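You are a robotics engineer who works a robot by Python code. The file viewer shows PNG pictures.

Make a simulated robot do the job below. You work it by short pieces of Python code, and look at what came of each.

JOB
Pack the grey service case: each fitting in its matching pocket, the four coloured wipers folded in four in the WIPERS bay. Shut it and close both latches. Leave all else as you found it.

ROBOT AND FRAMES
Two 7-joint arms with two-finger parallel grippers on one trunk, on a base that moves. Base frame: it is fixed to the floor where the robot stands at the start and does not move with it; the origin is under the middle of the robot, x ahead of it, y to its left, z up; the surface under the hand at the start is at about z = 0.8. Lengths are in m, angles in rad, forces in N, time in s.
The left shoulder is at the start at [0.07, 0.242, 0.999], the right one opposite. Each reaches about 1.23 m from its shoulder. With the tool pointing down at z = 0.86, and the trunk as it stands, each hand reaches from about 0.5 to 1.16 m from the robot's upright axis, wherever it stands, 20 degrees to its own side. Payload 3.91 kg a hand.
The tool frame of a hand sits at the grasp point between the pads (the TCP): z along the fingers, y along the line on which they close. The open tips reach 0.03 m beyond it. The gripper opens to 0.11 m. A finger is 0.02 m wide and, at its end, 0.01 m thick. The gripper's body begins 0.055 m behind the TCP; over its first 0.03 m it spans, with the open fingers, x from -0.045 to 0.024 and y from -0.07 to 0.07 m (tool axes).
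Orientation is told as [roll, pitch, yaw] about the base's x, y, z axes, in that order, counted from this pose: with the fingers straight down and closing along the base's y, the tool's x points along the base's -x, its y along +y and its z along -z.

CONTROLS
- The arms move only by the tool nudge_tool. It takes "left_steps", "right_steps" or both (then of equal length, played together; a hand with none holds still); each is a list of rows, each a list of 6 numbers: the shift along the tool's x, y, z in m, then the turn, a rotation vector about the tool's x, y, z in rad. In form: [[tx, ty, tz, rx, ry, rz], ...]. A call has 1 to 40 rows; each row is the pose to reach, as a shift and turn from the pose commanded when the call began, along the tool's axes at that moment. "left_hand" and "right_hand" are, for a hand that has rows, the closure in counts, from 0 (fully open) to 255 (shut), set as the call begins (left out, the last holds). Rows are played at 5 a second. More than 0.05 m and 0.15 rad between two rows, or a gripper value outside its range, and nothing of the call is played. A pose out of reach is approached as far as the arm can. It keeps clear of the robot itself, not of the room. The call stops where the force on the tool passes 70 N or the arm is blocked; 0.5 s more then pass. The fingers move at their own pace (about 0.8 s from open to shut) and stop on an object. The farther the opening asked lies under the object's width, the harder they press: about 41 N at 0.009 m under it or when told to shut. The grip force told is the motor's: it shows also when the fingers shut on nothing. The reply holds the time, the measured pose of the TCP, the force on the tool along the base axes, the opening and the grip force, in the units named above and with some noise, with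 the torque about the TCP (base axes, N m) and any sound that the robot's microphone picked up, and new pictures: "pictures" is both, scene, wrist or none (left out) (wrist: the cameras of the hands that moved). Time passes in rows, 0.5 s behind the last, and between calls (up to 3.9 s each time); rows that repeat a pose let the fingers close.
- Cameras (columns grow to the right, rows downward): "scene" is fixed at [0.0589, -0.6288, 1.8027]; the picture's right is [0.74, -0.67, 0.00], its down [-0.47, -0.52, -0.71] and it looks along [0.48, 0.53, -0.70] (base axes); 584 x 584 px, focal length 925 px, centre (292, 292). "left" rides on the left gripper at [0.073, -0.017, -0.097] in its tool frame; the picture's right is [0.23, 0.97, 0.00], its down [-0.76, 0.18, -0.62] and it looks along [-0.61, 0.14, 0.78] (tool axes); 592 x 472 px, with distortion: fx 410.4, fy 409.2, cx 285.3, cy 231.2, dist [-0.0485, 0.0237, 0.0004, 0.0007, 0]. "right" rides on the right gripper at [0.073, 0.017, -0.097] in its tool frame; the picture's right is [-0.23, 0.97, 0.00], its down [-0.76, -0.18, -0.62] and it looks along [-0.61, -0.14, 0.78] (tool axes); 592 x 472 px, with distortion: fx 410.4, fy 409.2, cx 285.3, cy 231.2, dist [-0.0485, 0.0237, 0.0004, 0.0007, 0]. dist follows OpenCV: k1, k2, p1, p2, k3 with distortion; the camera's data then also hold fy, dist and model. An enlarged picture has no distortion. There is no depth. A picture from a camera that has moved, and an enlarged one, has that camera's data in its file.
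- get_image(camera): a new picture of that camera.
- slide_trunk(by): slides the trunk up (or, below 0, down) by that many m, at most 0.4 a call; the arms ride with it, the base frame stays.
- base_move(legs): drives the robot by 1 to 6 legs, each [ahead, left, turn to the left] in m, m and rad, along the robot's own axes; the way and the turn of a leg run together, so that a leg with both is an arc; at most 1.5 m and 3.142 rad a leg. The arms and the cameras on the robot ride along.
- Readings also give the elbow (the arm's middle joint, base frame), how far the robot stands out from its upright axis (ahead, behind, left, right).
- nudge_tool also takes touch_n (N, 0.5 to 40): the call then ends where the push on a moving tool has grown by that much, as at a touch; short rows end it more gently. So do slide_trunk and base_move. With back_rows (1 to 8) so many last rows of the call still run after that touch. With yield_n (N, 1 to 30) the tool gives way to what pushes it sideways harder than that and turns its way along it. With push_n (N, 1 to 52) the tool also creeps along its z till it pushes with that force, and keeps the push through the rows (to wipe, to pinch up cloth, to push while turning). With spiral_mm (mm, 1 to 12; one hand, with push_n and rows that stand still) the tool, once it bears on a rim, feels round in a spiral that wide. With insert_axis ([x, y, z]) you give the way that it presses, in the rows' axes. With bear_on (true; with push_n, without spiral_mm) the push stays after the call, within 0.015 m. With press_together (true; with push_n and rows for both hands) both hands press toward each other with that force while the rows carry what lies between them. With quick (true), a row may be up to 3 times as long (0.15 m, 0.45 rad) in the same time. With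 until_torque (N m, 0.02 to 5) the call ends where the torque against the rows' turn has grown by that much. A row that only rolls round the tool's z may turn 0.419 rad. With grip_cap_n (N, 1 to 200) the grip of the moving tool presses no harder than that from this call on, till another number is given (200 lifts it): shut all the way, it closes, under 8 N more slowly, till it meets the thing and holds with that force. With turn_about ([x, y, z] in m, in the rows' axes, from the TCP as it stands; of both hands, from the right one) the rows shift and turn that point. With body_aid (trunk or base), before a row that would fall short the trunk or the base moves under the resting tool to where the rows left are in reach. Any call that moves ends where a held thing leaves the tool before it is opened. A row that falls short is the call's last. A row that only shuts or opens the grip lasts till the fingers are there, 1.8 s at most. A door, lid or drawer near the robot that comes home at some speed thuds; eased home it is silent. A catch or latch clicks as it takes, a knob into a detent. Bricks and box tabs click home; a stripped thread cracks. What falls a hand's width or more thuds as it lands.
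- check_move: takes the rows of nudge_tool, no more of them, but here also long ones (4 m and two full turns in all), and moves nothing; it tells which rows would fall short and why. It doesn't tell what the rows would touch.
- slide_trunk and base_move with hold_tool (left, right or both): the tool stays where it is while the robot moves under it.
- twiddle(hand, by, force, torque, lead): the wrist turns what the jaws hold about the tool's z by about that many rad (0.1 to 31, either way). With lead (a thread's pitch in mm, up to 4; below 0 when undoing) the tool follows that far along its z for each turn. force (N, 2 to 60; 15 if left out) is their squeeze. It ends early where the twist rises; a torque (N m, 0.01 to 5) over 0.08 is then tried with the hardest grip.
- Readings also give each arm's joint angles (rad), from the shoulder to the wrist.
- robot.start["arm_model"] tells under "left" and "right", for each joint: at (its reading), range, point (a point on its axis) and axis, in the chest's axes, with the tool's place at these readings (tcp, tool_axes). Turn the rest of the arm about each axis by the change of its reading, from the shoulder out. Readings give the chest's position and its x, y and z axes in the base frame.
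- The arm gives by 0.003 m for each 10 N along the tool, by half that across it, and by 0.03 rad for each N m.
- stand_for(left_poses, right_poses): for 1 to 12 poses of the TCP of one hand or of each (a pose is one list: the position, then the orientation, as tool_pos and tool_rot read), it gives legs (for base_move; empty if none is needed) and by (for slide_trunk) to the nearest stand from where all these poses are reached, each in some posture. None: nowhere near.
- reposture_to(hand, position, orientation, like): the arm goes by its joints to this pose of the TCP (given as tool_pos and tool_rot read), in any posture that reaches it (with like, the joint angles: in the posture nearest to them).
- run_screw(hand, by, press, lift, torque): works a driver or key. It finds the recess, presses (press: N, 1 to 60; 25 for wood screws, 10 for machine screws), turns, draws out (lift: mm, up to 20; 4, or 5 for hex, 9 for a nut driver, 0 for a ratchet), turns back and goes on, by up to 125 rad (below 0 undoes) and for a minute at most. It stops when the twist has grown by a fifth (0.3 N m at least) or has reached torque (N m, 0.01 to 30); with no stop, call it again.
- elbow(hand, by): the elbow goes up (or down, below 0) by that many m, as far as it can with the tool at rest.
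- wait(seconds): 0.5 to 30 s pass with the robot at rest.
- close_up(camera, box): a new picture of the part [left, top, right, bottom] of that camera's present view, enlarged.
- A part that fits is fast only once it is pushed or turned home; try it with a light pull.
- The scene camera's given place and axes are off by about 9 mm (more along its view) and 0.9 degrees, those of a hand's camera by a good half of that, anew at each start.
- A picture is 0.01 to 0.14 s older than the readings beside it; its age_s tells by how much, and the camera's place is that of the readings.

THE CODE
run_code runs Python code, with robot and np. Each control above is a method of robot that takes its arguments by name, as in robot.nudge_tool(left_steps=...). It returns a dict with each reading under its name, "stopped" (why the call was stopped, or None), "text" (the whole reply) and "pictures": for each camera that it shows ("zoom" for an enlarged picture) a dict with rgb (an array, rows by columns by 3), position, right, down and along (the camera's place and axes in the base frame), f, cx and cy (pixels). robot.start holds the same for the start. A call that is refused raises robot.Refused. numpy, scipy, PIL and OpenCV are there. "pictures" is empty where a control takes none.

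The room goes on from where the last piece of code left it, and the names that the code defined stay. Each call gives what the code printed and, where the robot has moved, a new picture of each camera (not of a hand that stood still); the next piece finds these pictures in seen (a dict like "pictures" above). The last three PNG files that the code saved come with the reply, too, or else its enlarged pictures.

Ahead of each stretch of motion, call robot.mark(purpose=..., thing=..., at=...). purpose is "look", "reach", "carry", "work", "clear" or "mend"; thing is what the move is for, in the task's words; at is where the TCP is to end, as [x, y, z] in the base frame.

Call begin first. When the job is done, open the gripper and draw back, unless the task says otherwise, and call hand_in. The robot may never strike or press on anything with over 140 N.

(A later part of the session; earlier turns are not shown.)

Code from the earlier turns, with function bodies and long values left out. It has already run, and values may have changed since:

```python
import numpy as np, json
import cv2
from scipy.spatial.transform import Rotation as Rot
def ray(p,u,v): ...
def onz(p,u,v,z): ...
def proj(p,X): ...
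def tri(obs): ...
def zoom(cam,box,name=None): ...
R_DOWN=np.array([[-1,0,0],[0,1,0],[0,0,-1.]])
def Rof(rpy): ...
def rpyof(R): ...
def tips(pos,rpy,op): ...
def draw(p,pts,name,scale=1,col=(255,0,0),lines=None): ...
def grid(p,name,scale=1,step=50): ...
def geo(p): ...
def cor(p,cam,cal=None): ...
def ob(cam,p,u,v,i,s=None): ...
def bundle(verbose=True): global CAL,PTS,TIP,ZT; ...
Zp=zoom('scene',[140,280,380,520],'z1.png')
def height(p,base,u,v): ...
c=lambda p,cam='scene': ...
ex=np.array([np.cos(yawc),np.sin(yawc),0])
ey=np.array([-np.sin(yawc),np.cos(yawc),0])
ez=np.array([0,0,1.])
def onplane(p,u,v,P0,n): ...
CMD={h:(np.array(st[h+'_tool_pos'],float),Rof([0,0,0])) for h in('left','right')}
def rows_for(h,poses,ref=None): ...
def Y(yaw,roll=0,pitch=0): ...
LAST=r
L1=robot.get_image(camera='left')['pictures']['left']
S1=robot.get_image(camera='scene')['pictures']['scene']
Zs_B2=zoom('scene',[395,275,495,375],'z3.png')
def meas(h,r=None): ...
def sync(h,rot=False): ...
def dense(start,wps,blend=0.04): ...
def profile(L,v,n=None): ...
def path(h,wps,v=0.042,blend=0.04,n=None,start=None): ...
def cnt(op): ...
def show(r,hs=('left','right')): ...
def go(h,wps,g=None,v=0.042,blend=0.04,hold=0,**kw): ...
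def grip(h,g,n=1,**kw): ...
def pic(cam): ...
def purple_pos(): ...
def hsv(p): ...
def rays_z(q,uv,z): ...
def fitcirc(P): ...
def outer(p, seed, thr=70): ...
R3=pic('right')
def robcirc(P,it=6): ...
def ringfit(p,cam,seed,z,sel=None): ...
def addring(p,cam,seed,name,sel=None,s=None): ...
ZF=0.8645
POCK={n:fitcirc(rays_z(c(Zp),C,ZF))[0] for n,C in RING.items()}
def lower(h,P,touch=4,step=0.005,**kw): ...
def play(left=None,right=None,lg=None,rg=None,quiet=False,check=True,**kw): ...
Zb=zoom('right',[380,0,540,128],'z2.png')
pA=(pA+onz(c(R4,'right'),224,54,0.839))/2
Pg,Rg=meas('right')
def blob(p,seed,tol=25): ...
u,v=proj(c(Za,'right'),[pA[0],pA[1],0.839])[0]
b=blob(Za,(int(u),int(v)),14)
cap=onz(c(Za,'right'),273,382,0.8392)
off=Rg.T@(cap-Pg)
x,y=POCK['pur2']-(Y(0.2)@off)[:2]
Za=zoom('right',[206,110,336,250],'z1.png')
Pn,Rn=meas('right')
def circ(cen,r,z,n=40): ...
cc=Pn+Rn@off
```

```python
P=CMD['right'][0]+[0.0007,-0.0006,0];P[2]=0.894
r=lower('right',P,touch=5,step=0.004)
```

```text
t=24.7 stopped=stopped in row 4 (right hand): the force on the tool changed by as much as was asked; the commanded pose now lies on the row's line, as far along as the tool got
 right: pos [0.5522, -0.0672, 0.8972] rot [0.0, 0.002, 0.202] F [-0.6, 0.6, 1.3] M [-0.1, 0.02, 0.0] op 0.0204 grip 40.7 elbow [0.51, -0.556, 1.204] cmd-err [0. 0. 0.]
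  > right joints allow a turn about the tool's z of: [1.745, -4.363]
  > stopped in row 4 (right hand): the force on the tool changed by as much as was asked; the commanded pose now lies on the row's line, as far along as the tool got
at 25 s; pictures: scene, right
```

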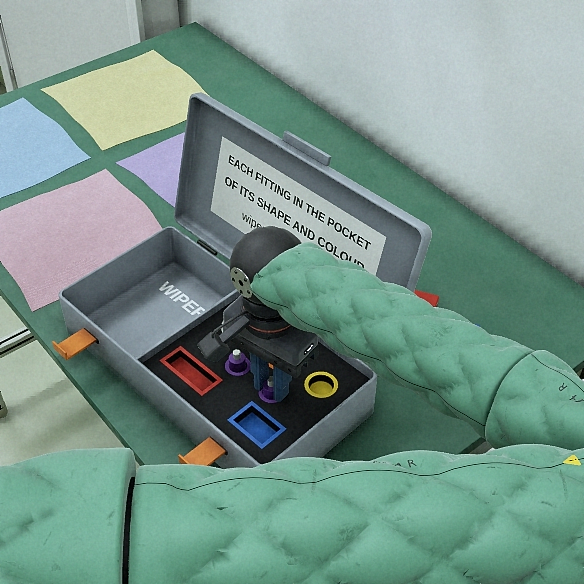

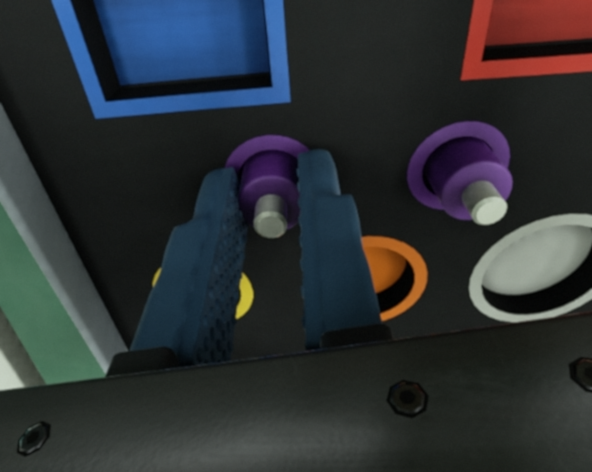

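```python
AM=robot.start['arm_model']
def chest(r=None):
    r=r or LAST;return np.array(r['chest position']),np.array(r['chest axes']).T
def fk(h,q,ch=None):
    m=AM[h];C,A=ch or chest();T=np.eye(3);t=np.zeros(3);pts=[];ax=[]
    for p,a,q0,qi in zip(m['point'],m['axis'],m['at'],q):
        p=np.array(p);a=np.array(a)/np.linalg.norm(a);pts.append(C+A@(T@p+t));ax.append(A@T@a)
        Ri=Rot.from_rotvec(a*(qi-q0)).as_matrix();t=T@(p-Ri@p)+t;T=T@Ri
    return C+A@(T@np.array(m['tcp'])+t),A@T@np.array(m['tool_axes']).T,np.array(pts),np.array(ax)
P,R,pts,ax=fk('right',LAST['right_joint angles']);print(P,rpyof(R),pts[3],LAST['right_tool_pos'],LAST['right_elbow'],LAST['right_joint angles'])
def ikstep(h,q,Pt,Rt,ch=None,W=None,it=6):
    q=np.array(q,float)
    for k in range(it):
        P,R,pts,ax=fk(h,q,ch);J=np.r_[np.cross(ax,P-pts).T,ax.T];e=np.r_[Pt-P,Rot.from_matrix(Rt@R.T).as_rotvec()]
        Wm=np.eye(7) if W is None else np.diag(W)
        q=q+Wm@J.T@np.linalg.solve(J@Wm@J.T+1e-5*np.eye(6),e)
    return q
def swivel(h,q,dz,ch=None):
    P0,R0,pts,_=fk(h,q,ch);zt=pts[3][2]+dz;q=np.array(q,float)
    for k in range(300):
        P,R,pts,ax=fk(h,q,ch);J=np.r_[np.cross(ax,P-pts).T,ax.T];n=np.linalg.svd(J)[2][-1]
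        g=np.cross(ax[:3],pts[3]-pts[:3])[:,2]@n[:3];e=zt-pts[3][2]
        if abs(e)<0.003 or abs(g)<0.01:break
        q2=ikstep(h,q+n*np.sign(g*e)*0.02,P0,R0,ch,it=2);rg=np.array(AM[h]['range'])
        if (q2<rg[:,0]).any() or (q2>rg[:,1]).any():break
        q=q2
    return q
HINGE=np.array([0.6585,0.06,0.880]) # on the hinge axis, middle of the case
LID=[np.radians(105)]
def lid_dist(X,ang=None):
    a=ang or LID[0];u=-ex*np.cos(a)+ez*np.sin(a);w=ex*np.sin(a)+ez*np.cos(a);D=np.atleast_2d(X)-HINGE
    L=np.c_[D@u,D@ey,D@w]
    def box(lo,hi): return np.linalg.norm(np.maximum(0,np.maximum(np.array(lo)-L,L-np.array(hi))),axis=1)
    return np.minimum(box([0,-.215,0],[.228,.215,.026]),box([.22,-.045,0],[.245,.045,.026]))
def handpts(h,P,R):
    s=1 if h=='right' else -1
    L=[[x,y,z] for x in(-.045,.024) for y in(-.07,0,.07) for z in(-.055,-.085)]+[[x,y,z] for x in(-.01,.01) for y in(-.07,.07) for z in(.03,-.02)]
    L+=[[x,s*y,z] for x in(.06,.10) for y in(-.005,.04) for z in(-.085,-.125)]+[[.05*np.cos(t),.05*np.sin(t),-.125] for t in np.arange(0,6.28,.785)]
    return P+np.array(L)@R.T
def clear(h,q,ch=None):
    P,R,pts,_=fk(h,q,ch);t=np.linspace(0,1,25)[:,None]
    return (lid_dist(pts[3]*(1-t)+pts[5]*t).min()-0.047,lid_dist(handpts(h,P,R)).min())
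def simulate(h,poses,q=None,ch=None,verbose=True):
    q=np.array(LAST[h+'_joint angles'] if q is None else q);out=[]
    for P,R in poses:
        q=ikstep(h,q,np.array(P),R,ch);out.append(clear(h,q,ch))
    out=np.array(out)
    if verbose: print('min clear forearm %.3f (row %d) hand %.3f (row %d)'%(out[:,0].min(),out[:,0].argmin(),out[:,1].min(),out[:,1].argmin()),'elbow',fk(h,q,ch)[2][3],'q',q)
    return q
a=LID[0];u=-ex*np.cos(a)+ez*np.sin(a);w=ex*np.sin(a)+ez*np.cos(a)
lines=[np.array([HINGE+u*l+ey*y+w*d for l,y in[(0,-.215),(.228,-.215),(.228,.215),(0,.215),(0,-.215)]]) for d in(0,.026)]+[np.array([HINGE+u*.245+ey*y+w*d for d,y in[(0,-.045),(0,.045),(.026,.045),(.026,-.045),(0,-.045)]])]
draw(c(S1),None,'z1.png',2,lines=lines);draw(c(L1,'left'),None,'z2.png',2,lines=[np.linspace(l[i],l[i+1],10) for l in lines for i in range(4)])
P=CMD['right'][0]
qb=simulate('right',path('right',[([P[0],P[1],0.97],Y(0.2)),([0.62,-0.25,0.97],Y(0.4)),([0.80,-0.25,0.97],Y(0.63)),([0.85,-0.138,0.93],Y(0.63)),([0.85,-0.138,0.846],Y(0.63))]))
```

```text
[ 0.5473 -0.0674  0.9025] [-0.0024 -0.0079  0.2014] [ 0.5126 -0.5541  1.2047] [0.5522, -0.0672, 0.8972] [0.51, -0.556, 1.204] [1.491, 0.682, -1.833, 2.225, 1.319, -1.363, 1.377]
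min clear forearm 0.020 (row 14) hand 0.015 (row 8) elbow [ 0.5431 -0.5028  1.1886] q [ 1.4607  0.5707 -1.8103  1.4974  1.4973 -1.2657  0.319 ]
at 25 s; pictures: z1.png, z2.png
```

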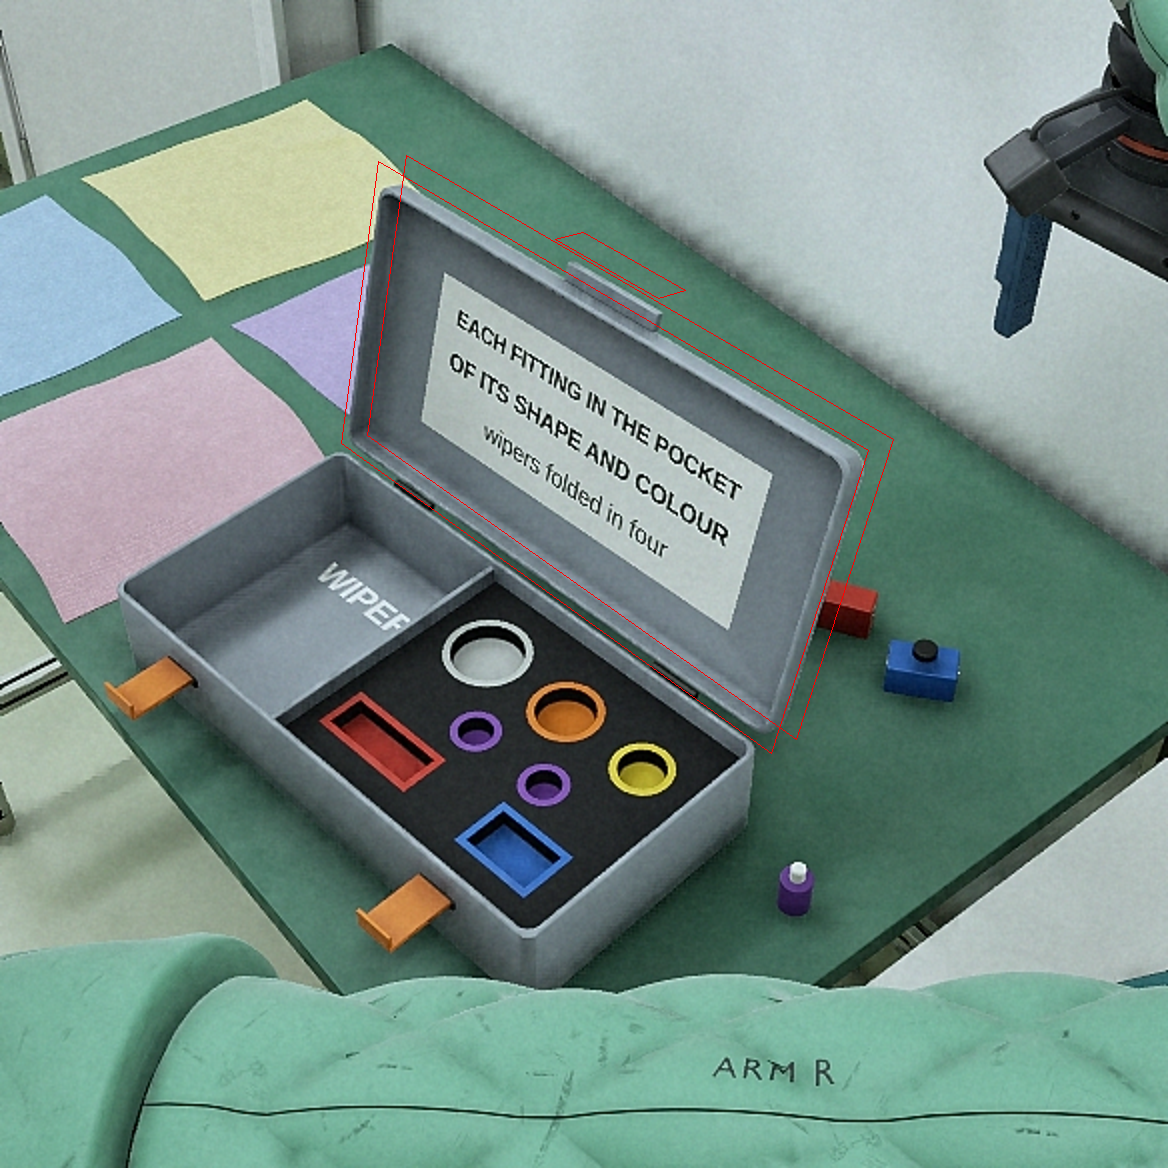

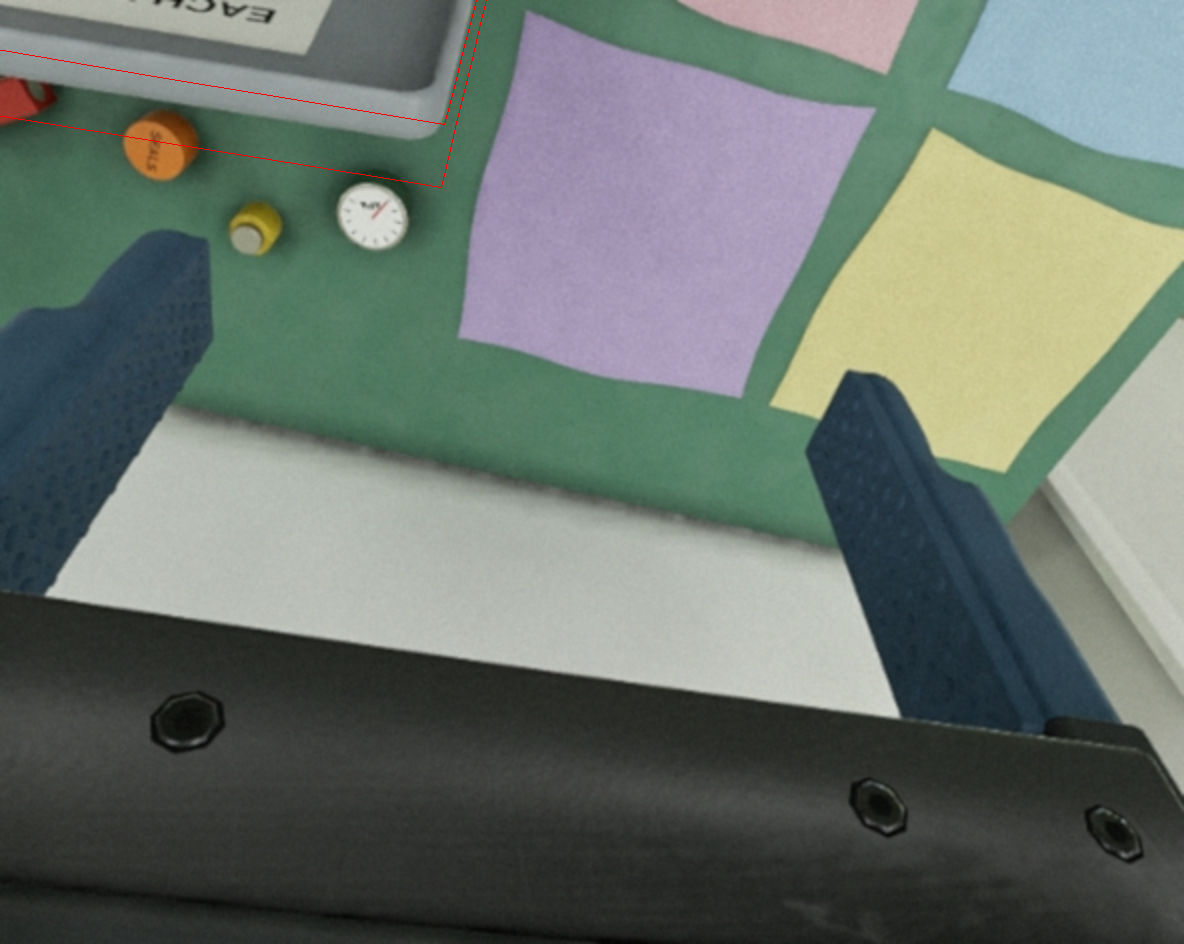

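```python
def lid_dist(X,ang=None):
    a=ang or LID[0];u=-ex*np.cos(a)+ez*np.sin(a);w=ex*np.sin(a)+ez*np.cos(a);D=np.atleast_2d(X)-HINGE
    L=np.c_[D@u,D@ey,D@w]
    def box(lo,hi): return np.linalg.norm(np.maximum(0,np.maximum(np.array(lo)-L,L-np.array(hi))),axis=1)
    return np.minimum(box([0,-.212,0],[.222,.212,.022]),box([.21,-.045,0],[.238,.045,.022]))
P=CMD['right'][0].copy();q0=np.array(LAST['right_joint angles'])
for dz in(0,0.15,0.25,0.35):
    q=swivel('right',ikstep('right',q0,P+[0,0,.07],Y(.2)),dz);print('dz',dz,fk('right',q)[2][3],q)
    s0=(P+[0,0,.07],Y(.2))
    q=simulate('right',path('right',[([0.60,-0.27,0.97],Y(0.4)),([0.82,-0.27,0.97],Y(0.62)),([0.85,-0.138,0.93],Y(0.62)),([0.85,-0.138,0.846],Y(0.62))],start=s0),q)
    q=simulate('right',path('right',[([0.85,-0.138,0.93],Y(1.5)),([0.848,-0.046,0.92],Y(2.04)),([0.848,-0.046,0.846],Y(2.04))],start=(np.array([0.85,-0.138,0.846]),Y(.62))),q)
    q=simulate('right',path('right',[([0.85,-0.046,0.93],Y(1.5)),([0.85,0.065,0.92],Y(1.2)),([0.85,0.065,0.846],Y(1.2))],start=(np.array([0.848,-0.046,0.846]),Y(2.04))),q)
```

```text
dz 0 [ 0.5111 -0.5591  1.2407] [ 1.5675  0.6945 -1.7725  2.246   1.4404 -1.4125  1.3621]
min clear forearm 0.026 (row 14) hand 0.024 (row 14) elbow [ 0.5432 -0.5027  1.1891] q [ 1.4621  0.5705 -1.8124  1.4974  1.4986 -1.2644  0.3291]
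min clear forearm -0.024 (row 14) hand 0.032 (row 0) elbow [ 0.574  -0.4368  1.1869] q [ 1.4649  0.4359 -1.8189  1.4514  1.5077 -1.2683 -1.003 ]
min clear forearm -0.042 (row 10) hand 0.047 (row 7) elbow [ 0.5994 -0.3449  1.1765] q [ 1.4495  0.2596 -1.8006  1.3374  1.5146 -1.2896 -0.1008]
dz 0.15 [ 0.5217 -0.5093  1.3901] [ 1.9177  0.5758 -2.1583  2.246   1.563  -1.0861  1.3858]
min clear forearm 0.023 (row 15) hand 0.024 (row 14) elbow [ 0.5653 -0.4628  1.2892] q [ 1.6946  0.478  -2.1865  1.4974  1.7454 -1.0261  0.3157]
min clear forearm -0.020 (row 15) hand 0.032 (row 0) elbow [ 0.5877 -0.4083  1.2631] q [ 1.6329  0.3738 -2.0867  1.4514  1.7    -1.089  -1.0094]
min clear forearm -0.017 (row 0) hand 0.047 (row 7) elbow [ 0.6097 -0.3109  1.2631] q [ 1.6314  0.1886 -2.0998  1.3373  1.7673 -1.0841 -0.1164]
dz 0.25 [ 0.5157 -0.44    1.4893] [ 2.1207  0.4239 -2.3908  2.246   1.6705 -0.8356  1.3717]
min clear forearm 0.020 (row 16) hand 0.024 (row 14) elbow [ 0.5744 -0.4237  1.341 ] q [ 1.8042  0.3916 -2.3851  1.4974  1.9139 -0.8889  0.2713]
min clear forearm -0.012 (row 15) hand 0.032 (row 0) elbow [ 0.5923 -0.3857  1.3002] q [ 1.7113  0.3252 -2.22    1.4514  1.8106 -0.9955 -1.0296]
min clear forearm -0.009 (row 0) hand 0.047 (row 7) elbow [ 0.61   -0.2821  1.3052] q [ 1.7179  0.1294 -2.2537  1.3373  1.9192 -0.9761 -0.1515]
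dz 0.35 [ 0.499  -0.3547  1.5636] [ 2.2644  0.2498 -2.5655  2.246   1.81   -0.6023  1.3113]
min clear forearm 0.018 (row 16) hand 0.024 (row 14) elbow [ 0.5784 -0.3926  1.3707] q [ 1.8636  0.3249 -2.5063  1.4973  2.0408 -0.8029  0.2219]
min clear forearm -0.007 (row 15) hand 0.032 (row 0) elbow [ 0.594  -0.3689  1.322 ] q [ 1.7562  0.2899 -2.3006  1.4514  1.885  -0.938  -1.0495]
min clear forearm -0.004 (row 0) hand 0.047 (row 7) elbow [ 0.6081 -0.2607  1.3293] q [ 1.7673  0.0855 -2.3478  1.3373  2.024  -0.9107 -0.1858]
at 25 s; pictures: none, as the robot has not moved
```

```python
C0,A0=chest()
T=dict(blue=([0.85,-0.138,0.846],0.62),red=([0.848,-0.046,0.846],0.47),orange=([0.85,0.065,0.846],0.8),yellow=([0.903,0.126,0.846],0.),white=([0.865,0.215,0.846],0.))
for dzT in(0,0.12,0.24):
    ch=(C0+[0,0,dzT],A0)
    for h,names in(('right',['blue','red','orange','yellow']),('left',['red','orange','yellow','white'])):
        for n in names:
            P,yw=T[n];yw=yw if h=='right' else -0.6
            q=np.array(robot.start[h+'_joint angles']);P0=fk(h,q,ch)[0]
            for f in np.linspace(0,1,15): q=ikstep(h,q,P0+(np.array(P)-P0)*f,Y(yw*f),ch)
            s=f'{dzT} {h} {n}: '
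            for k in range(5):
                s+=' | z%.2f c%.3f j3 %.2f'%(fk(h,q,ch)[2][3][2],clear(h,q,ch)[0],q[2]);q=swivel(h,q,0.07,ch)
            print(s,'hand %.3f'%clear(h,q,ch)[1])
```

```text
0 right blue:  | z1.19 c0.029 j3 -1.81 | z1.26 c0.026 j3 -2.06 | z1.33 c0.021 j3 -2.33 | z1.38 c0.017 j3 -2.56 | z1.38 c0.017 j3 -2.56 hand 0.031
0 right red:  | z1.18 c-0.022 j3 -1.81 | z1.25 c-0.021 j3 -2.05 | z1.32 c-0.007 j3 -2.31 | z1.39 c0.004 j3 -2.56 | z1.39 c0.004 j3 -2.56 hand 0.028
0 right orange:  | z1.18 c-0.042 j3 -1.80 | z1.24 c-0.018 j3 -2.03 | z1.31 c-0.001 j3 -2.28 | z1.38 c0.004 j3 -2.56 | z1.38 c0.004 j3 -2.56 hand 0.042
0 right yellow:  | z1.17 c-0.029 j3 -1.79 | z1.24 c0.002 j3 -2.08 | z1.31 c0.012 j3 -2.41 | z1.33 c0.015 j3 -2.56 | z1.33 c0.015 j3 -2.56 hand 0.097
0 left red:  | z1.21 c-0.033 j3 -1.91 | z1.28 c-0.017 j3 -2.16 | z1.35 c-0.005 j3 -2.42 | z1.38 c-0.002 j3 -2.57 | z1.38 c-0.002 j3 -2.57 hand 0.031
0 left orange:  | z1.22 c-0.024 j3 -1.93 | z1.28 c-0.003 j3 -2.17 | z1.35 c0.009 j3 -2.42 | z1.38 c0.007 j3 -2.56 | z1.38 c0.007 j3 -2.56 hand 0.039
0 left yellow:  | z1.21 c-0.010 j3 -1.91 | z1.28 c0.018 j3 -2.19 | z1.35 c0.039 j3 -2.49 | z1.36 c0.043 j3 -2.57 | z1.36 c0.043 j3 -2.57 hand 0.094
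0 left white:  | z1.22 c0.006 j3 -1.94 | z1.29 c0.009 j3 -2.22 | z1.36 c0.020 j3 -2.51 | z1.37 c0.022 j3 -2.56 | z1.37 c0.022 j3 -2.56 hand 0.062
0.12 right blue:  | z1.25 c0.024 j3 -1.85 | z1.31 c0.022 j3 -2.14 | z1.38 c0.020 j3 -2.43 | z1.41 c0.019 j3 -2.56 | z1.41 c0.019 j3 -2.56 hand 0.031
0.12 right red:  | z1.24 c-0.027 j3 -1.85 | z1.31 c-0.010 j3 -2.13 | z1.38 c0.005 j3 -2.41 | z1.41 c0.011 j3 -2.56 | z1.41 c0.011 j3 -2.56 hand 0.028
0.12 right orange:  | z1.23 c-0.026 j3 -1.85 | z1.30 c-0.004 j3 -2.12 | z1.37 c0.010 j3 -2.42 | z1.39 c0.008 j3 -2.56 | z1.39 c0.008 j3 -2.56 hand 0.042
0.12 right yellow:  | z1.22 c-0.011 j3 -1.83 | z1.29 c0.008 j3 -2.18 | z1.34 c0.020 j3 -2.56 | z1.34 c0.020 j3 -2.56 | z1.34 c0.020 j3 -2.56 hand 0.097
0.12 left red:  | z1.26 c-0.026 j3 -1.96 | z1.33 c-0.007 j3 -2.23 | z1.39 c0.003 j3 -2.54 | z1.40 c0.003 j3 -2.56 | z1.40 c0.003 j3 -2.56 hand 0.031
0.12 left orange:  | z1.27 c-0.009 j3 -1.97 | z1.34 c0.010 j3 -2.25 | z1.41 c0.012 j3 -2.56 | z1.41 c0.012 j3 -2.56 | z1.41 c0.012 j3 -2.56 hand 0.039
0.12 left yellow:  | z1.26 c0.010 j3 -1.95 | z1.33 c0.036 j3 -2.27 | z1.39 c0.051 j3 -2.56 | z1.39 c0.051 j3 -2.56 | z1.39 c0.051 j3 -2.56 hand 0.094
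0.12 left white:  | z1.28 c0.006 j3 -1.97 | z1.35 c0.019 j3 -2.28 | z1.40 c0.033 j3 -2.56 | z1.40 c0.033 j3 -2.56 | z1.40 c0.033 j3 -2.56 hand 0.062
0.24 right blue:  | z1.30 c0.017 j3 -1.88 | z1.37 c0.018 j3 -2.23 | z1.43 c0.018 j3 -2.56 | z1.43 c0.018 j3 -2.56 | z1.43 c0.018 j3 -2.56 hand 0.031
0.24 right red:  | z1.29 c-0.021 j3 -1.88 | z1.36 c-0.001 j3 -2.22 | z1.42 c0.012 j3 -2.56 | z1.42 c0.012 j3 -2.56 | z1.42 c0.012 j3 -2.56 hand 0.028
0.24 right orange:  | z1.28 c-0.016 j3 -1.88 | z1.35 c0.004 j3 -2.24 | z1.40 c0.005 j3 -2.56 | z1.40 c0.005 j3 -2.56 | z1.40 c0.005 j3 -2.56 hand 0.042
0.24 right yellow:  | z1.26 c-0.015 j3 -1.83 | z1.33 c0.009 j3 -2.49 | z1.34 c0.010 j3 -2.56 | z1.34 c0.010 j3 -2.56 | z1.34 c0.010 j3 -2.56 hand 0.097
0.24 left red:  | z1.30 c-0.021 j3 -1.98 | z1.37 c-0.003 j3 -2.35 | z1.40 c0.003 j3 -2.56 | z1.40 c0.003 j3 -2.56 | z1.40 c0.003 j3 -2.56 hand 0.031
0.24 left orange:  | z1.31 c-0.001 j3 -1.99 | z1.38 c0.008 j3 -2.34 | z1.42 c0.012 j3 -2.57 | z1.42 c0.012 j3 -2.57 | z1.42 c0.012 j3 -2.57 hand 0.039
0.24 left yellow:  | z1.31 c0.021 j3 -1.96 | z1.37 c0.045 j3 -2.37 | z1.40 c0.053 j3 -2.56 | z1.40 c0.053 j3 -2.56 | z1.40 c0.053 j3 -2.56 hand 0.094
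0.24 left white:  | z1.33 c0.009 j3 -1.99 | z1.39 c0.029 j3 -2.37 | z1.42 c0.036 j3 -2.56 | z1.42 c0.036 j3 -2.56 | z1.42 c0.036 j3 -2.56 hand 0.062
at 25 s; pictures: none, as the robot has not moved
```

```python
def YT(yaw,lean):  # lean>0: wrist leans toward the yaw direction (away from the camera side)
    return Rot.from_euler('z',yaw).as_matrix()@Rot.from_euler('y',lean).as_matrix()@R_DOWN
def tcp_for(G,R,back=0.024):  # G: point on the finger's centre line, 'back' beyond the TCP
    return np.array(G)-R[:,2]*back
cases=[('right','blue',[0.85,-0.138],0.62,0),('right','blue',[0.85,-0.138],0.62,0.25),('right','red',[0.848,-0.046],0.47,0.4),('right','red',[0.848,-0.046],2.04,-0.4),('right','red',[0.848,-0.046],-1.1,0.4),
('right','orange',[0.85,0.065],0,0.4),('left','orange',[0.85,0.065],0,0.4),('left','orange',[0.85,0.065],0.4,0.4),('left','yellow',[0.903,0.126],0.4,0.4),('left','yellow',[0.903,0.126],-0.4,0.),('left','white',[0.865,0.215],0.4,0.4),('left','white',[0.865,0.215],0.4,0.25)]
for dzT in(0,0.12,0.2):
    ch=(C0+[0,0,dzT],A0)
    for h,n,xy,yw,ln in cases:
            P=tcp_for([*xy,0.822],YT(yw,ln))
            q=np.array(robot.start[h+'_joint angles']);P0=fk(h,q,ch)[0]
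            for f in np.linspace(0,1,15): q=ikstep(h,q,P0+(np.array(P)-P0)*f,YT(yw*f,ln*f),ch)
            s=f'{dzT} {h} {n} {yw} {ln}: '
            for k in range(4):
                s+=' | z%.2f c%.3f'%(fk(h,q,ch)[2][3][2],clear(h,q,ch)[0]);q=swivel(h,q,0.06,ch)
            print(s,'hand %.3f'%clear(h,q,ch)[1],np.round(q,2))
```

```text
0 right blue 0.62 0:  | z1.19 c0.029 | z1.25 c0.026 | z1.30 c0.023 | z1.36 c0.019 hand 0.031 [ 1.89  0.29 -2.56  1.5   2.1  -0.77  0.19]
0 right blue 0.62 0.25:  | z1.19 c0.032 | z1.25 c0.029 | z1.31 c0.027 | z1.36 c0.026 hand 0.054 [ 1.84  0.21 -2.55  1.35  2.24 -1.05  0.09]
0 right red 0.47 0.4:  | z1.18 c-0.015 | z1.23 c-0.005 | z1.29 c0.016 | z1.33 c0.028 hand 0.075 [ 1.78  0.04 -2.56  1.16  2.43 -1.23  0.19]
0 right red 2.04 -0.4:  | z1.13 c0.039 | z1.19 c0.038 | z1.25 c0.034 | z1.30 c0.029 hand 0.078 [ 1.83  0.23 -2.56  1.37  2.75 -0.76 -1.72]
0 right red -1.1 0.4:  | z1.16 c0.039 | z1.22 c0.036 | z1.28 c0.031 | z1.34 c0.025 hand 0.088 [ 1.83  0.23 -2.56  1.37  2.76 -0.76  1.42]
0 right orange 0 0.4:  | z1.16 c-0.038 | z1.22 c-0.007 | z1.28 c0.017 | z1.31 c0.028 hand 0.094 [ 1.74 -0.08 -2.56  1.03  2.67 -1.22  0.57]
0 left orange 0 0.4:  | z1.20 c-0.013 | z1.26 c0.015 | z1.31 c0.037 | z1.33 c0.040 hand 0.092 [ 1.78  0.11 -2.56  1.17  2.57 -1.18  0.52]
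0 left orange 0.4 0.4:  | z1.20 c-0.017 | z1.25 c0.012 | z1.31 c0.034 | z1.34 c0.041 hand 0.095 [ 1.79  0.16 -2.57  1.21  2.68 -1.07  0.82]
0 left yellow 0.4 0.4:  | z1.19 c0.002 | z1.25 c0.024 | z1.31 c0.051 | z1.31 c0.051 hand 0.149 [ 1.74  0.19 -2.56  1.04  2.67 -1.19  0.72]
0 left yellow -0.4 0.0:  | z1.21 c-0.009 | z1.27 c0.015 | z1.33 c0.034 | z1.36 c0.042 hand 0.090 [ 1.84  0.23 -2.56  1.33  2.22 -0.82  0.29]
0 left white 0.4 0.4:  | z1.20 c0.046 | z1.26 c0.046 | z1.32 c0.049 | z1.33 c0.050 hand 0.118 [ 1.79  0.35 -2.56  1.21  2.58 -1.14  0.71]
0 left white 0.4 0.25:  | z1.22 c0.034 | z1.28 c0.036 | z1.33 c0.041 | z1.35 c0.044 hand 0.100 [ 1.83  0.37 -2.56  1.31  2.43 -0.99  0.82]
0.12 right blue 0.62 0:  | z1.25 c0.024 | z1.31 c0.023 | z1.36 c0.021 | z1.41 c0.019 hand 0.031 [ 1.7   0.26 -2.56  1.37  2.04 -0.69  0.2 ]
0.12 right blue 0.62 0.25:  | z1.24 c0.025 | z1.30 c0.026 | z1.36 c0.030 | z1.39 c0.032 hand 0.054 [ 1.66  0.17 -2.56  1.21  2.19 -0.98  0.08]
0.12 right red 0.47 0.4:  | z1.23 c-0.014 | z1.29 c0.012 | z1.34 c0.033 | z1.35 c0.035 hand 0.075 [ 1.59  0.01 -2.57  1.    2.37 -1.19  0.17]
0.12 right red 2.04 -0.4:  | z1.19 c0.031 | z1.25 c0.030 | z1.31 c0.028 | z1.37 c0.027 hand 0.078 [ 1.65  0.19 -2.57  1.23  2.75 -0.71 -1.79]
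0.12 right red -1.1 0.4:  | z1.22 c0.031 | z1.27 c0.029 | z1.33 c0.028 | z1.38 c0.027 hand 0.088 [ 1.65  0.2  -2.56  1.23  2.74 -0.71  1.36]
0.12 right orange 0 0.4:  | z1.21 c-0.018 | z1.26 c0.010 | z1.32 c0.032 | z1.32 c0.032 hand 0.094 [ 1.54 -0.11 -2.57  0.85  2.61 -1.2   0.54]
0.12 left orange 0 0.4:  | z1.24 c0.006 | z1.30 c0.032 | z1.35 c0.042 | z1.35 c0.042 hand 0.092 [ 1.59  0.08 -2.56  1.01  2.52 -1.14  0.49]
0.12 left orange 0.4 0.4:  | z1.24 c0.002 | z1.30 c0.029 | z1.36 c0.049 | z1.36 c0.049 hand 0.095 [ 1.61  0.12 -2.57  1.06  2.64 -1.03  0.78]
0.12 left yellow 0.4 0.4:  | z1.23 c0.013 | z1.29 c0.044 | z1.32 c0.060 | z1.32 c0.060 hand 0.149 [ 1.55  0.14 -2.57  0.86  2.66 -1.16  0.66]
0.12 left yellow -0.4 0.0:  | z1.26 c0.010 | z1.32 c0.033 | z1.38 c0.050 | z1.39 c0.051 hand 0.090 [ 1.66  0.19 -2.56  1.19  2.18 -0.75  0.28]
0.12 left white 0.4 0.4:  | z1.25 c0.040 | z1.31 c0.049 | z1.35 c0.058 | z1.35 c0.058 hand 0.118 [ 1.6   0.3  -2.56  1.05  2.58 -1.08  0.65]
0.12 left white 0.4 0.25:  | z1.27 c0.032 | z1.33 c0.042 | z1.38 c0.053 | z1.38 c0.053 hand 0.100 [ 1.65  0.32 -2.56  1.17  2.43 -0.92  0.77]
0.2 right blue 0.62 0:  | z1.28 c0.020 | z1.34 c0.020 | z1.40 c0.019 | z1.42 c0.019 hand 0.031 [ 1.58  0.22 -2.56  1.25  2.03 -0.66  0.18]
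0.2 right blue 0.62 0.25:  | z1.28 c0.019 | z1.34 c0.025 | z1.39 c0.032 | z1.39 c0.032 hand 0.054 [ 1.53  0.14 -2.55  1.08  2.17 -0.96  0.05]
0.2 right red 0.47 0.4:  | z1.26 c-0.004 | z1.32 c0.020 | z1.35 c0.033 | z1.35 c0.033 hand 0.075 [ 1.45 -0.03 -2.56  0.84  2.34 -1.19  0.13]
0.2 right red 2.04 -0.4:  | z1.23 c0.022 | z1.29 c0.023 | z1.35 c0.024 | z1.39 c0.026 hand 0.078 [ 1.52  0.16 -2.56  1.09  2.76 -0.71 -1.84]
0.2 right red -1.1 0.4:  | z1.25 c0.022 | z1.30 c0.023 | z1.36 c0.025 | z1.39 c0.026 hand 0.088 [ 1.52  0.16 -2.56  1.09  2.77 -0.7   1.3 ]
0.2 right orange 0 0.4:  | z1.24 c-0.008 | z1.30 c0.018 | z1.32 c0.026 | z1.32 c0.026 hand 0.094 [ 1.38 -0.15 -2.56  0.65  2.57 -1.22  0.49]
0.2 left orange 0 0.4:  | z1.27 c0.014 | z1.33 c0.036 | z1.35 c0.038 | z1.35 c0.038 hand 0.092 [ 1.45  0.04 -2.57  0.85  2.52 -1.14  0.44]
0.2 left orange 0.4 0.4:  | z1.27 c0.011 | z1.33 c0.036 | z1.36 c0.048 | z1.36 c0.048 hand 0.095 [ 1.47  0.09 -2.56  0.91  2.63 -1.03  0.73]
0.2 left yellow 0.4 0.4:  | z1.26 c0.021 | z1.32 c0.052 | z1.32 c0.055 | z1.32 c0.055 hand 0.149 [ 1.39  0.09 -2.56  0.66  2.67 -1.18  0.6 ]
0.2 left yellow -0.4 0.0:  | z1.29 c0.019 | z1.35 c0.041 | z1.40 c0.053 | z1.40 c0.053 hand 0.090 [ 1.53  0.16 -2.56  1.06  2.17 -0.72  0.25]
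0.2 left white 0.4 0.4:  | z1.28 c0.035 | z1.34 c0.050 | z1.36 c0.057 | z1.36 c0.057 hand 0.118 [ 1.47  0.25 -2.55  0.9   2.59 -1.08  0.59]
0.2 left white 0.4 0.25:  | z1.30 c0.030 | z1.35 c0.045 | z1.39 c0.055 | z1.39 c0.055 hand 0.100 [ 1.52  0.28 -2.56  1.04  2.44 -0.9   0.72]
at 25 s; pictures: none, as the robot has not moved
```

```python
P=CMD['right'][0].copy()
robot.mark(purpose='clear',thing='second purple fitting',at=[P[0],P[1],0.95])
r=grip('right',cnt(0.04),quiet=True)
bc=np.array([0.8504,-0.1382]);yb=0.622
wps=[([P[0],P[1],0.96],Y(0.2)),([0.60,-0.275,0.965],Y(0.35)),([0.84,-0.275,0.95],Y(0.55)),([bc[0],bc[1],0.925],Y(yb)),([bc[0],bc[1],0.846],Y(yb))]
ps=path('right',wps,blend=0.06);simulate('right',ps);print(len(ps))
robot.mark(purpose='reach',thing='blue fitting',at=[bc[0],bc[1],0.846])
```

```text
min clear forearm 0.027 (row 15) hand 0.025 (row 15) elbow [ 0.5435 -0.5025  1.1898] q [ 1.4637  0.57   -1.8149  1.4966  1.5003 -1.2628  0.3265]
18
at 25 s; pictures: scene, right
```

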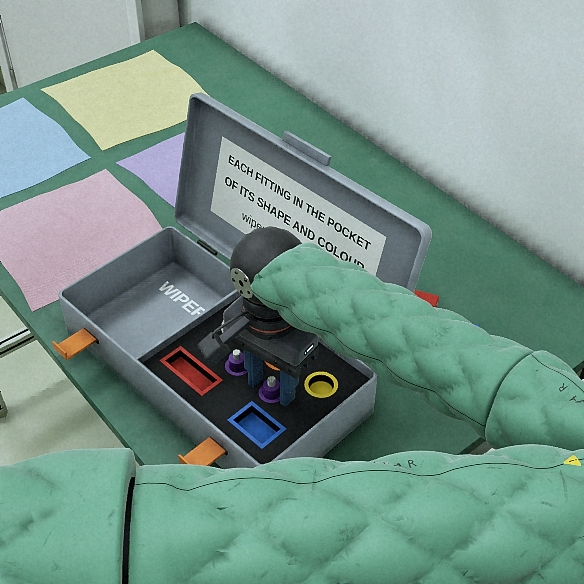

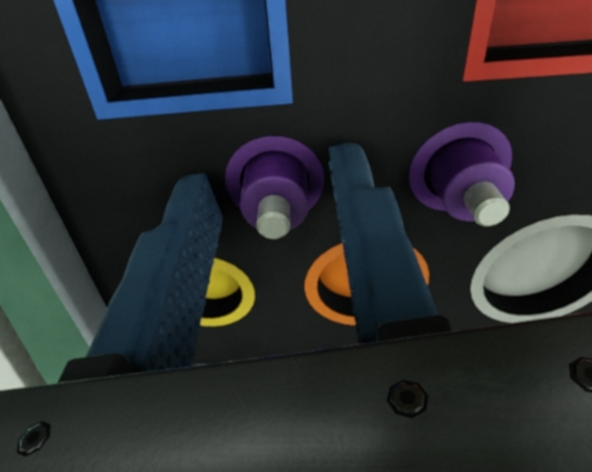

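```python
R5=seen['right']
wps[-2:]=[([bc[0]+0.005,bc[1]-0.01,0.93],Y(yb)),([bc[0],bc[1],0.89],Y(yb))]
ps=path('right',wps,blend=0.06);simulate('right',ps)
r=play(right=ps,rg=cnt(0.064));print(r['right_joint angles'],clear('right',r['right_joint angles']))
R6=pic('right');Za=zoom('right',[170,60,400,244],'z1.png')
```

```text
min clear forearm 0.027 (row 17) hand 0.022 (row 17) elbow [ 0.5417 -0.5096  1.2117] q [ 1.5082  0.5854 -1.7973  1.5283  1.5289 -1.3069  0.3323]
t=29.4 stopped=None
 right: pos [0.8501, -0.1371, 0.8896] rot [-0.002, -0.004, 0.625] F [0.3, 0.5, 0.1] M [-0.06, 0.04, 0.0] op 0.0634 grip 0.1 elbow [0.536, -0.517, 1.214] cmd-err [-0.0003  0.0011 -0.0004]
  > right joints allow a turn about the tool's z of: [2.618, -3.316]
[1.513, 0.599, -1.789, 1.56, 1.513, -1.311, 0.351] (np.float64(0.021929313650753235), np.float64(0.01736017032270394))
at 29 s; pictures: scene, right, z1.png
```

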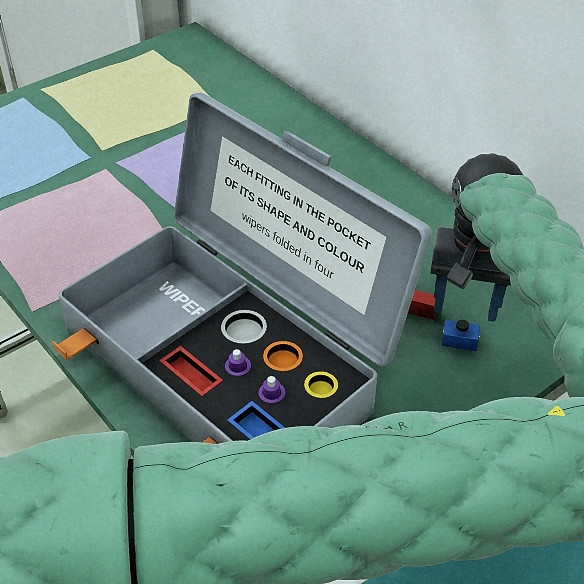

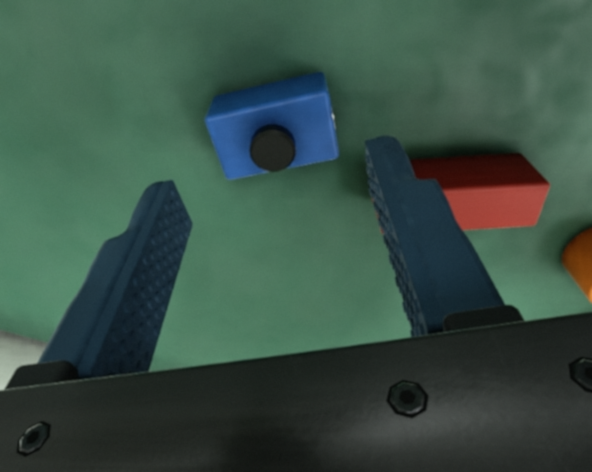

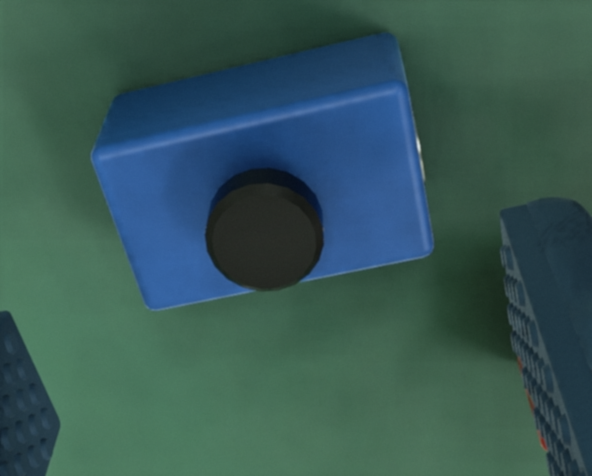

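```python
def rect(P):
    P=np.array(P)[:,:2];cen=P.mean(0);a=(P[1]-P[0]+P[2]-P[3])/2;b=(P[3]-P[0]+P[2]-P[1])/2
    return cen,np.linalg.norm(a),np.linalg.norm(b),np.arctan2(a[1],a[0]),np.arctan2(b[1],b[0])
q=c(Za,'right')
print(tri([(q,265,238),(c(Zs_B2),396,286)]))
for z in(0.824,0.826): print(z,rect(rays_z(q,[(90,154),(407,80),(435,254),(149,312)],z)))
print('bottom',rays_z(q,[(114,95),(397,31)],0.8006))
PB=rect(rays_z(c(Zp),[(297,410),(213,341),(273,294),(357,361)],ZF));PRd=rect(rays_z(c(Zp),[(150,281),(48,196),(99,160),(201,243)],ZF));print(PB,'\n',PRd)
print('inner blue',rect(rays_z(c(Zp),[(297,397),(228,341),(273,306),(341,362)],ZF)),'inner red',rect(rays_z(c(Zp),[(150,268),(63,197),(99,171),(187,243)],ZF)))
print(rays_z(c(R5,'right'),[(97,119),(293,102)],ZF),rays_z(c(R3,'right'),[(493,79),(267,64.5),(127.5,63)],ZF),rays_z(c(Zp),[(357,361),(273,294),(99,160),(201,243)],ZF))
print('red',rays_z(c(R6,'right'),[(550,184),(536,226),(522,153)],0.827),rays_z(c(R6,'right'),[(522,153)],0.8006))
```

```text
(array([ 0.8493, -0.1381,  0.838 ]), [0.00011288018783317602, 0.0001128801878332057])
0.824 (array([ 0.8504, -0.1375]), np.float64(0.05019008869526938), np.float64(0.029629886282694178), np.float64(2.202655339589458), np.float64(0.626097518561804))
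0.826 (array([ 0.8495, -0.1378]), np.float64(0.04954822306990402), np.float64(0.02925095876965832), np.float64(2.202655339589458), np.float64(0.6260975185618054))
bottom [[ 0.8523 -0.1663  0.8006]
 [ 0.8234 -0.1258  0.8006]]
(array([ 0.5052, -0.0932]), np.float64(0.06162103833792008), np.float64(0.04273411105216627), np.float64(1.6375508907131149), np.float64(0.06286473724440114)) 
 (array([0.4976, 0.0317]), np.float64(0.08379158804340528), np.float64(0.03650763113222885), np.float64(1.6292887795554132), np.float64(0.06509385773141525))
inner blue (array([ 0.5051, -0.0932]), np.float64(0.05049901478957307), np.float64(0.03143304928522653), np.float64(1.632642207618676), np.float64(0.05444576293116363)) inner red (array([0.4977, 0.0315]), np.float64(0.07158868976560252), np.float64(0.02568450343163539), np.float64(1.6326989257742197), np.float64(0.045954288662980645))
[[ 0.5279 -0.1231  0.8645]
 [ 0.524  -0.0604  0.8645]] [[ 0.5135  0.0752  0.8645]
 [ 0.5191 -0.0093  0.8645]
 [ 0.5244 -0.0605  0.8645]] [[ 0.5286 -0.1227  0.8645]
 [ 0.5246 -0.061   0.8645]
 [ 0.5134  0.0747  0.8645]
 [ 0.5182 -0.009   0.8645]]
red [[ 0.8211 -0.018   0.827 ]
 [ 0.8416 -0.0065  0.827 ]
 [ 0.8142 -0.0404  0.827 ]] [[ 0.8202 -0.0196  0.8006]]
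at 29 s; pictures: none, as the robot has not moved
```

```python
YAWC=0.063
sync('right',rot=True)
robot.mark(purpose='reach',thing='blue fitting',at=[0.8497,-0.1379,0.8465])
r=go('right',[([0.8497,-0.1379,0.8465],Y(0.629))],v=0.03)
r=grip('right',255)
Pg,Rg=meas('right');Za=zoom('right',[150,100,390,292],'z1.png')
```

```text
t=30.4 stopped=None
 right: pos [0.8494, -0.138, 0.8468] rot [0.005, 0.0, 0.627] F [0.3, 0.4, 0.0] M [-0.05, 0.05, 0.0] op 0.0634 grip 0.0 elbow [0.538, -0.511, 1.193] cmd-err [-0.0003 -0.0001  0.0003]
  > right joints allow a turn about the tool's z of: [2.618, -3.316]
t=31.4 stopped=None
 right: pos [0.85, -0.1384, 0.8462] rot [0.005, 0.004, 0.627] F [0.5, 0.5, 0.7] M [-0.07, 0.03, 0.01] op 0.0489 grip 40.8 elbow [0.538, -0.511, 1.193] cmd-err [ 0.0003 -0.0005 -0.0003]
  > left_mean force: [0.0, 0.06, 0.08]
  > right_mean force: [0.33, 0.5, 0.27]
  > right joints allow a turn about the tool's z of: [2.618, -3.316]
at 31 s; pictures: scene, right, z1.png
```

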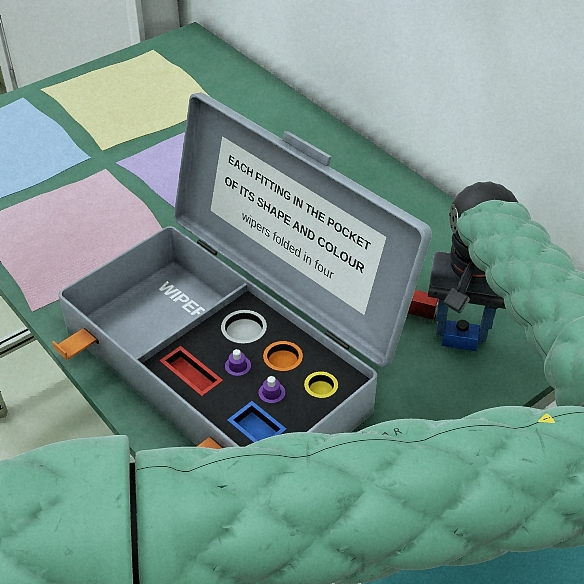

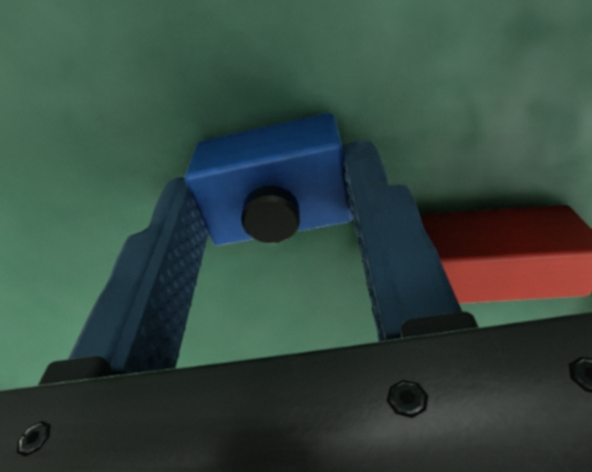

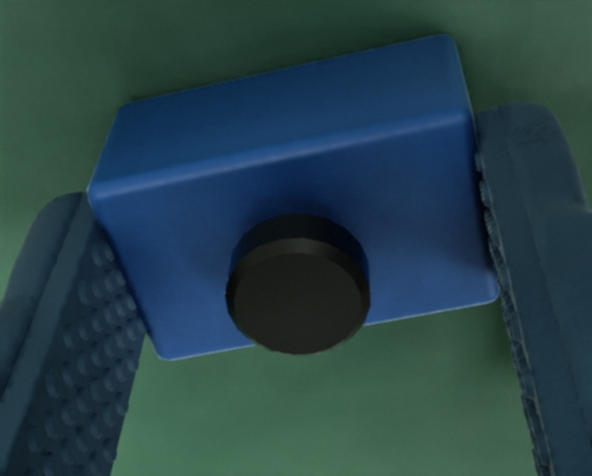

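```python
q=c(Za,'right')
E=rays_z(q,[(121,104),(455,33)],0.8006);Et=(E-Pg)@Rg;print('front bottom edge in tool',Et)
for z in(0.825,0.826,0.827):
    Tt=(rays_z(q,[(86,194),(474,111),(501,299),(161,362)],z)-Pg)@Rg;print(z,rect(Tt))
print(Rg.T@(onz(q,298,301,0.838)-Pg))
sync('right',rot=True)
Rp=Rot.from_euler('z',YAWC-0.629).as_matrix()@CMD['right'][1]
x,y=PB[0]
robot.mark(purpose='carry',thing='blue fitting',at=[x,y,0.897])
Rz=lambda a:Rot.from_euler('z',a).as_matrix()
R_=CMD['right'][1]
wps=[([0.852,-0.142,0.895],R_),([0.835,-0.275,0.945],Rz(-0.1)@R_),([0.62,-0.275,0.96],Rz(-0.35)@R_),([x+0.003,y-0.01,0.96],Rp),([x,y,0.922],Rp)]
ps=path('right',wps,blend=0.06);simulate('right',ps)
r=play(right=ps);Zb=zoom('right',[150,60,390,252],'z1.png');Zc=zoom('scene',[210,370,310,470],'z2.png')
```

```text
front bottom edge in tool [[ 0.0142 -0.0245  0.0455]
 [ 0.0138  0.0253  0.0458]]
0.825 (array([-0.001 ,  0.0001]), np.float64(0.050196568723731176), np.float64(0.02908877594596028), np.float64(1.5658860788799922), np.float64(-3.138326232131495))
0.826 (array([-0.0003,  0.0002]), np.float64(0.04975120703145502), np.float64(0.028830690048638623), np.float64(1.5658860788799915), np.float64(-3.1383262321314933))
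0.827 (array([0.0003, 0.0004]), np.float64(0.0493058453391788), np.float64(0.028572604151316884), np.float64(1.5658860788799926), np.float64(-3.1383262321314938))
[-0.0001  0.0001  0.0082]
min clear forearm 0.029 (row 0) hand 0.031 (row 0) elbow [ 0.4921 -0.584   1.2141] q [ 1.5179  0.7515 -1.8354  2.3394  1.3339 -1.3775  1.5542]
t=35.3 stopped=None
 right: pos [0.5046, -0.0938, 0.9225] rot [0.004, 0.007, 0.066] F [0.3, 0.1, -0.3] M [-0.01, 0.04, 0.0] op 0.0489 grip 41.3 elbow [0.487, -0.587, 1.214] cmd-err [-0.0006 -0.0006  0.0005]
  > right joints allow a turn about the tool's z of: [1.396, -4.538]
at 35 s; pictures: scene, right, z1.png, z2.png
```

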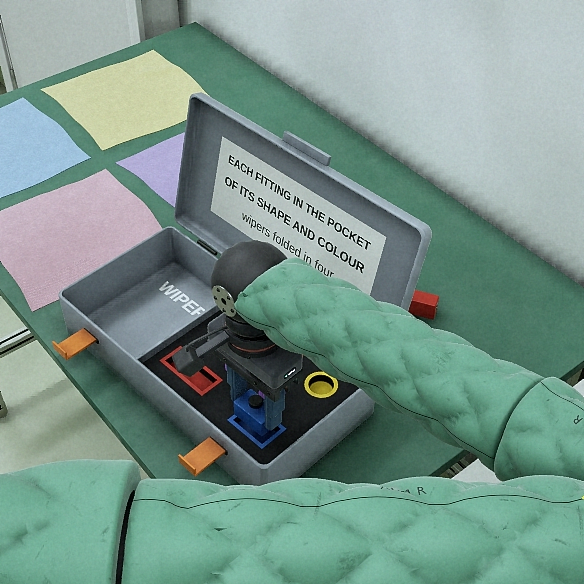

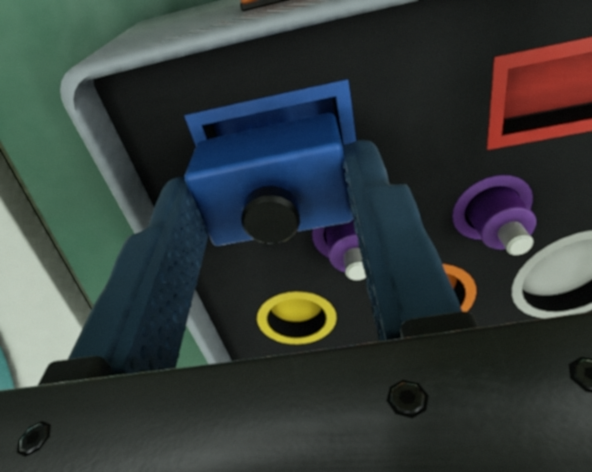

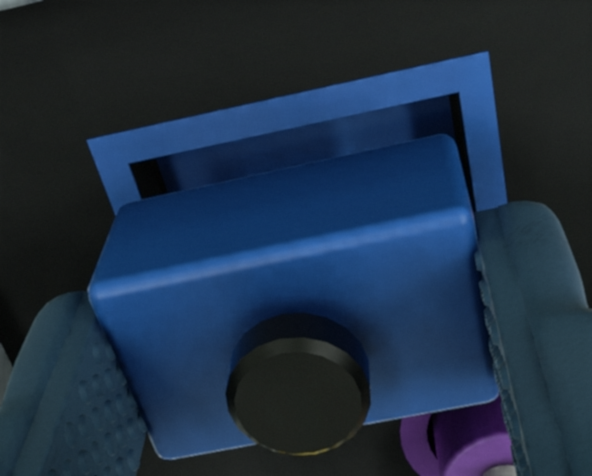

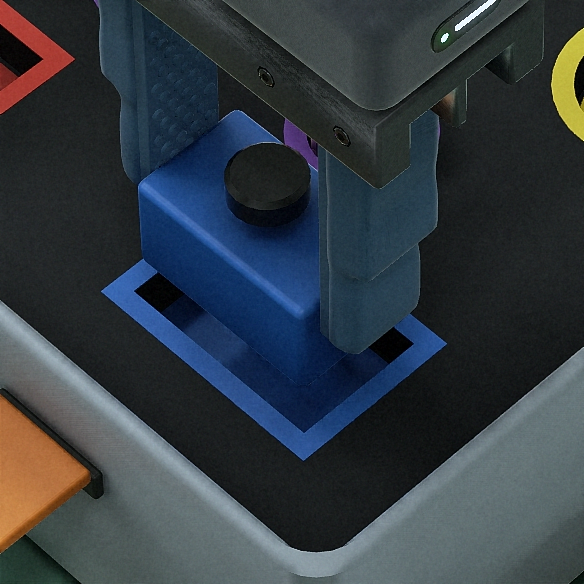

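```python
Pn,Rn=meas('right');q=c(Zb,'right')
O=rays_z(q,[(87,140),(488,52),(128,164),(458,93)],ZF);print(O)
# where these will lie in the tool frame once the tool is 12 mm lower
print((O-(Pn-[0,0,0.0122]))@Rn)
print('knob',tri([(q,298,402),(c(Zc),267,176)]),Pn+Rn@[0,0,0.008])
```

```text
[[ 0.4857 -0.1251  0.8645]
 [ 0.4822 -0.0628  0.8645]
 [ 0.4905 -0.1199  0.8645]
 [ 0.4875 -0.0676  0.8645]]
[[ 0.0206 -0.0301  0.0458]
 [ 0.02    0.0323  0.0461]
 [ 0.0155 -0.0253  0.0458]
 [ 0.015   0.0271  0.046 ]]
knob (array([ 0.5044, -0.0938,  0.9142]), [0.0003014897698594705, 0.00030148976985937655]) [ 0.5045 -0.0938  0.9145]
at 35 s; pictures: none, as the robot has not moved
```

```python
sync('right');P=CMD['right'][0]+Rn@[-0.0003,0.0006,0];P[2]=0.893
r=lower('right',P,touch=5,step=0.005)
```

```text
t=37.2 stopped=stopped in row 6 (right hand): the force on the tool changed by as much as was asked; the commanded pose now lies on the row's line, as far along as the tool got
 right: pos [0.5059, -0.0929, 0.897] rot [0.005, 0.009, 0.066] F [-0.5, 0.0, 1.4] M [-0.05, 0.06, 0.01] op 0.0489 grip 40.7 elbow [0.488, -0.584, 1.197] cmd-err [0. 0. 0.]
  > right joints allow a turn about the tool's z of: [1.571, -4.712]
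  > stopped in row 6 (right hand): the force on the tool changed by as much as was asked; the commanded pose now lies on the row's line, as far along as the tool got
at 37 s; pictures: scene, right
```

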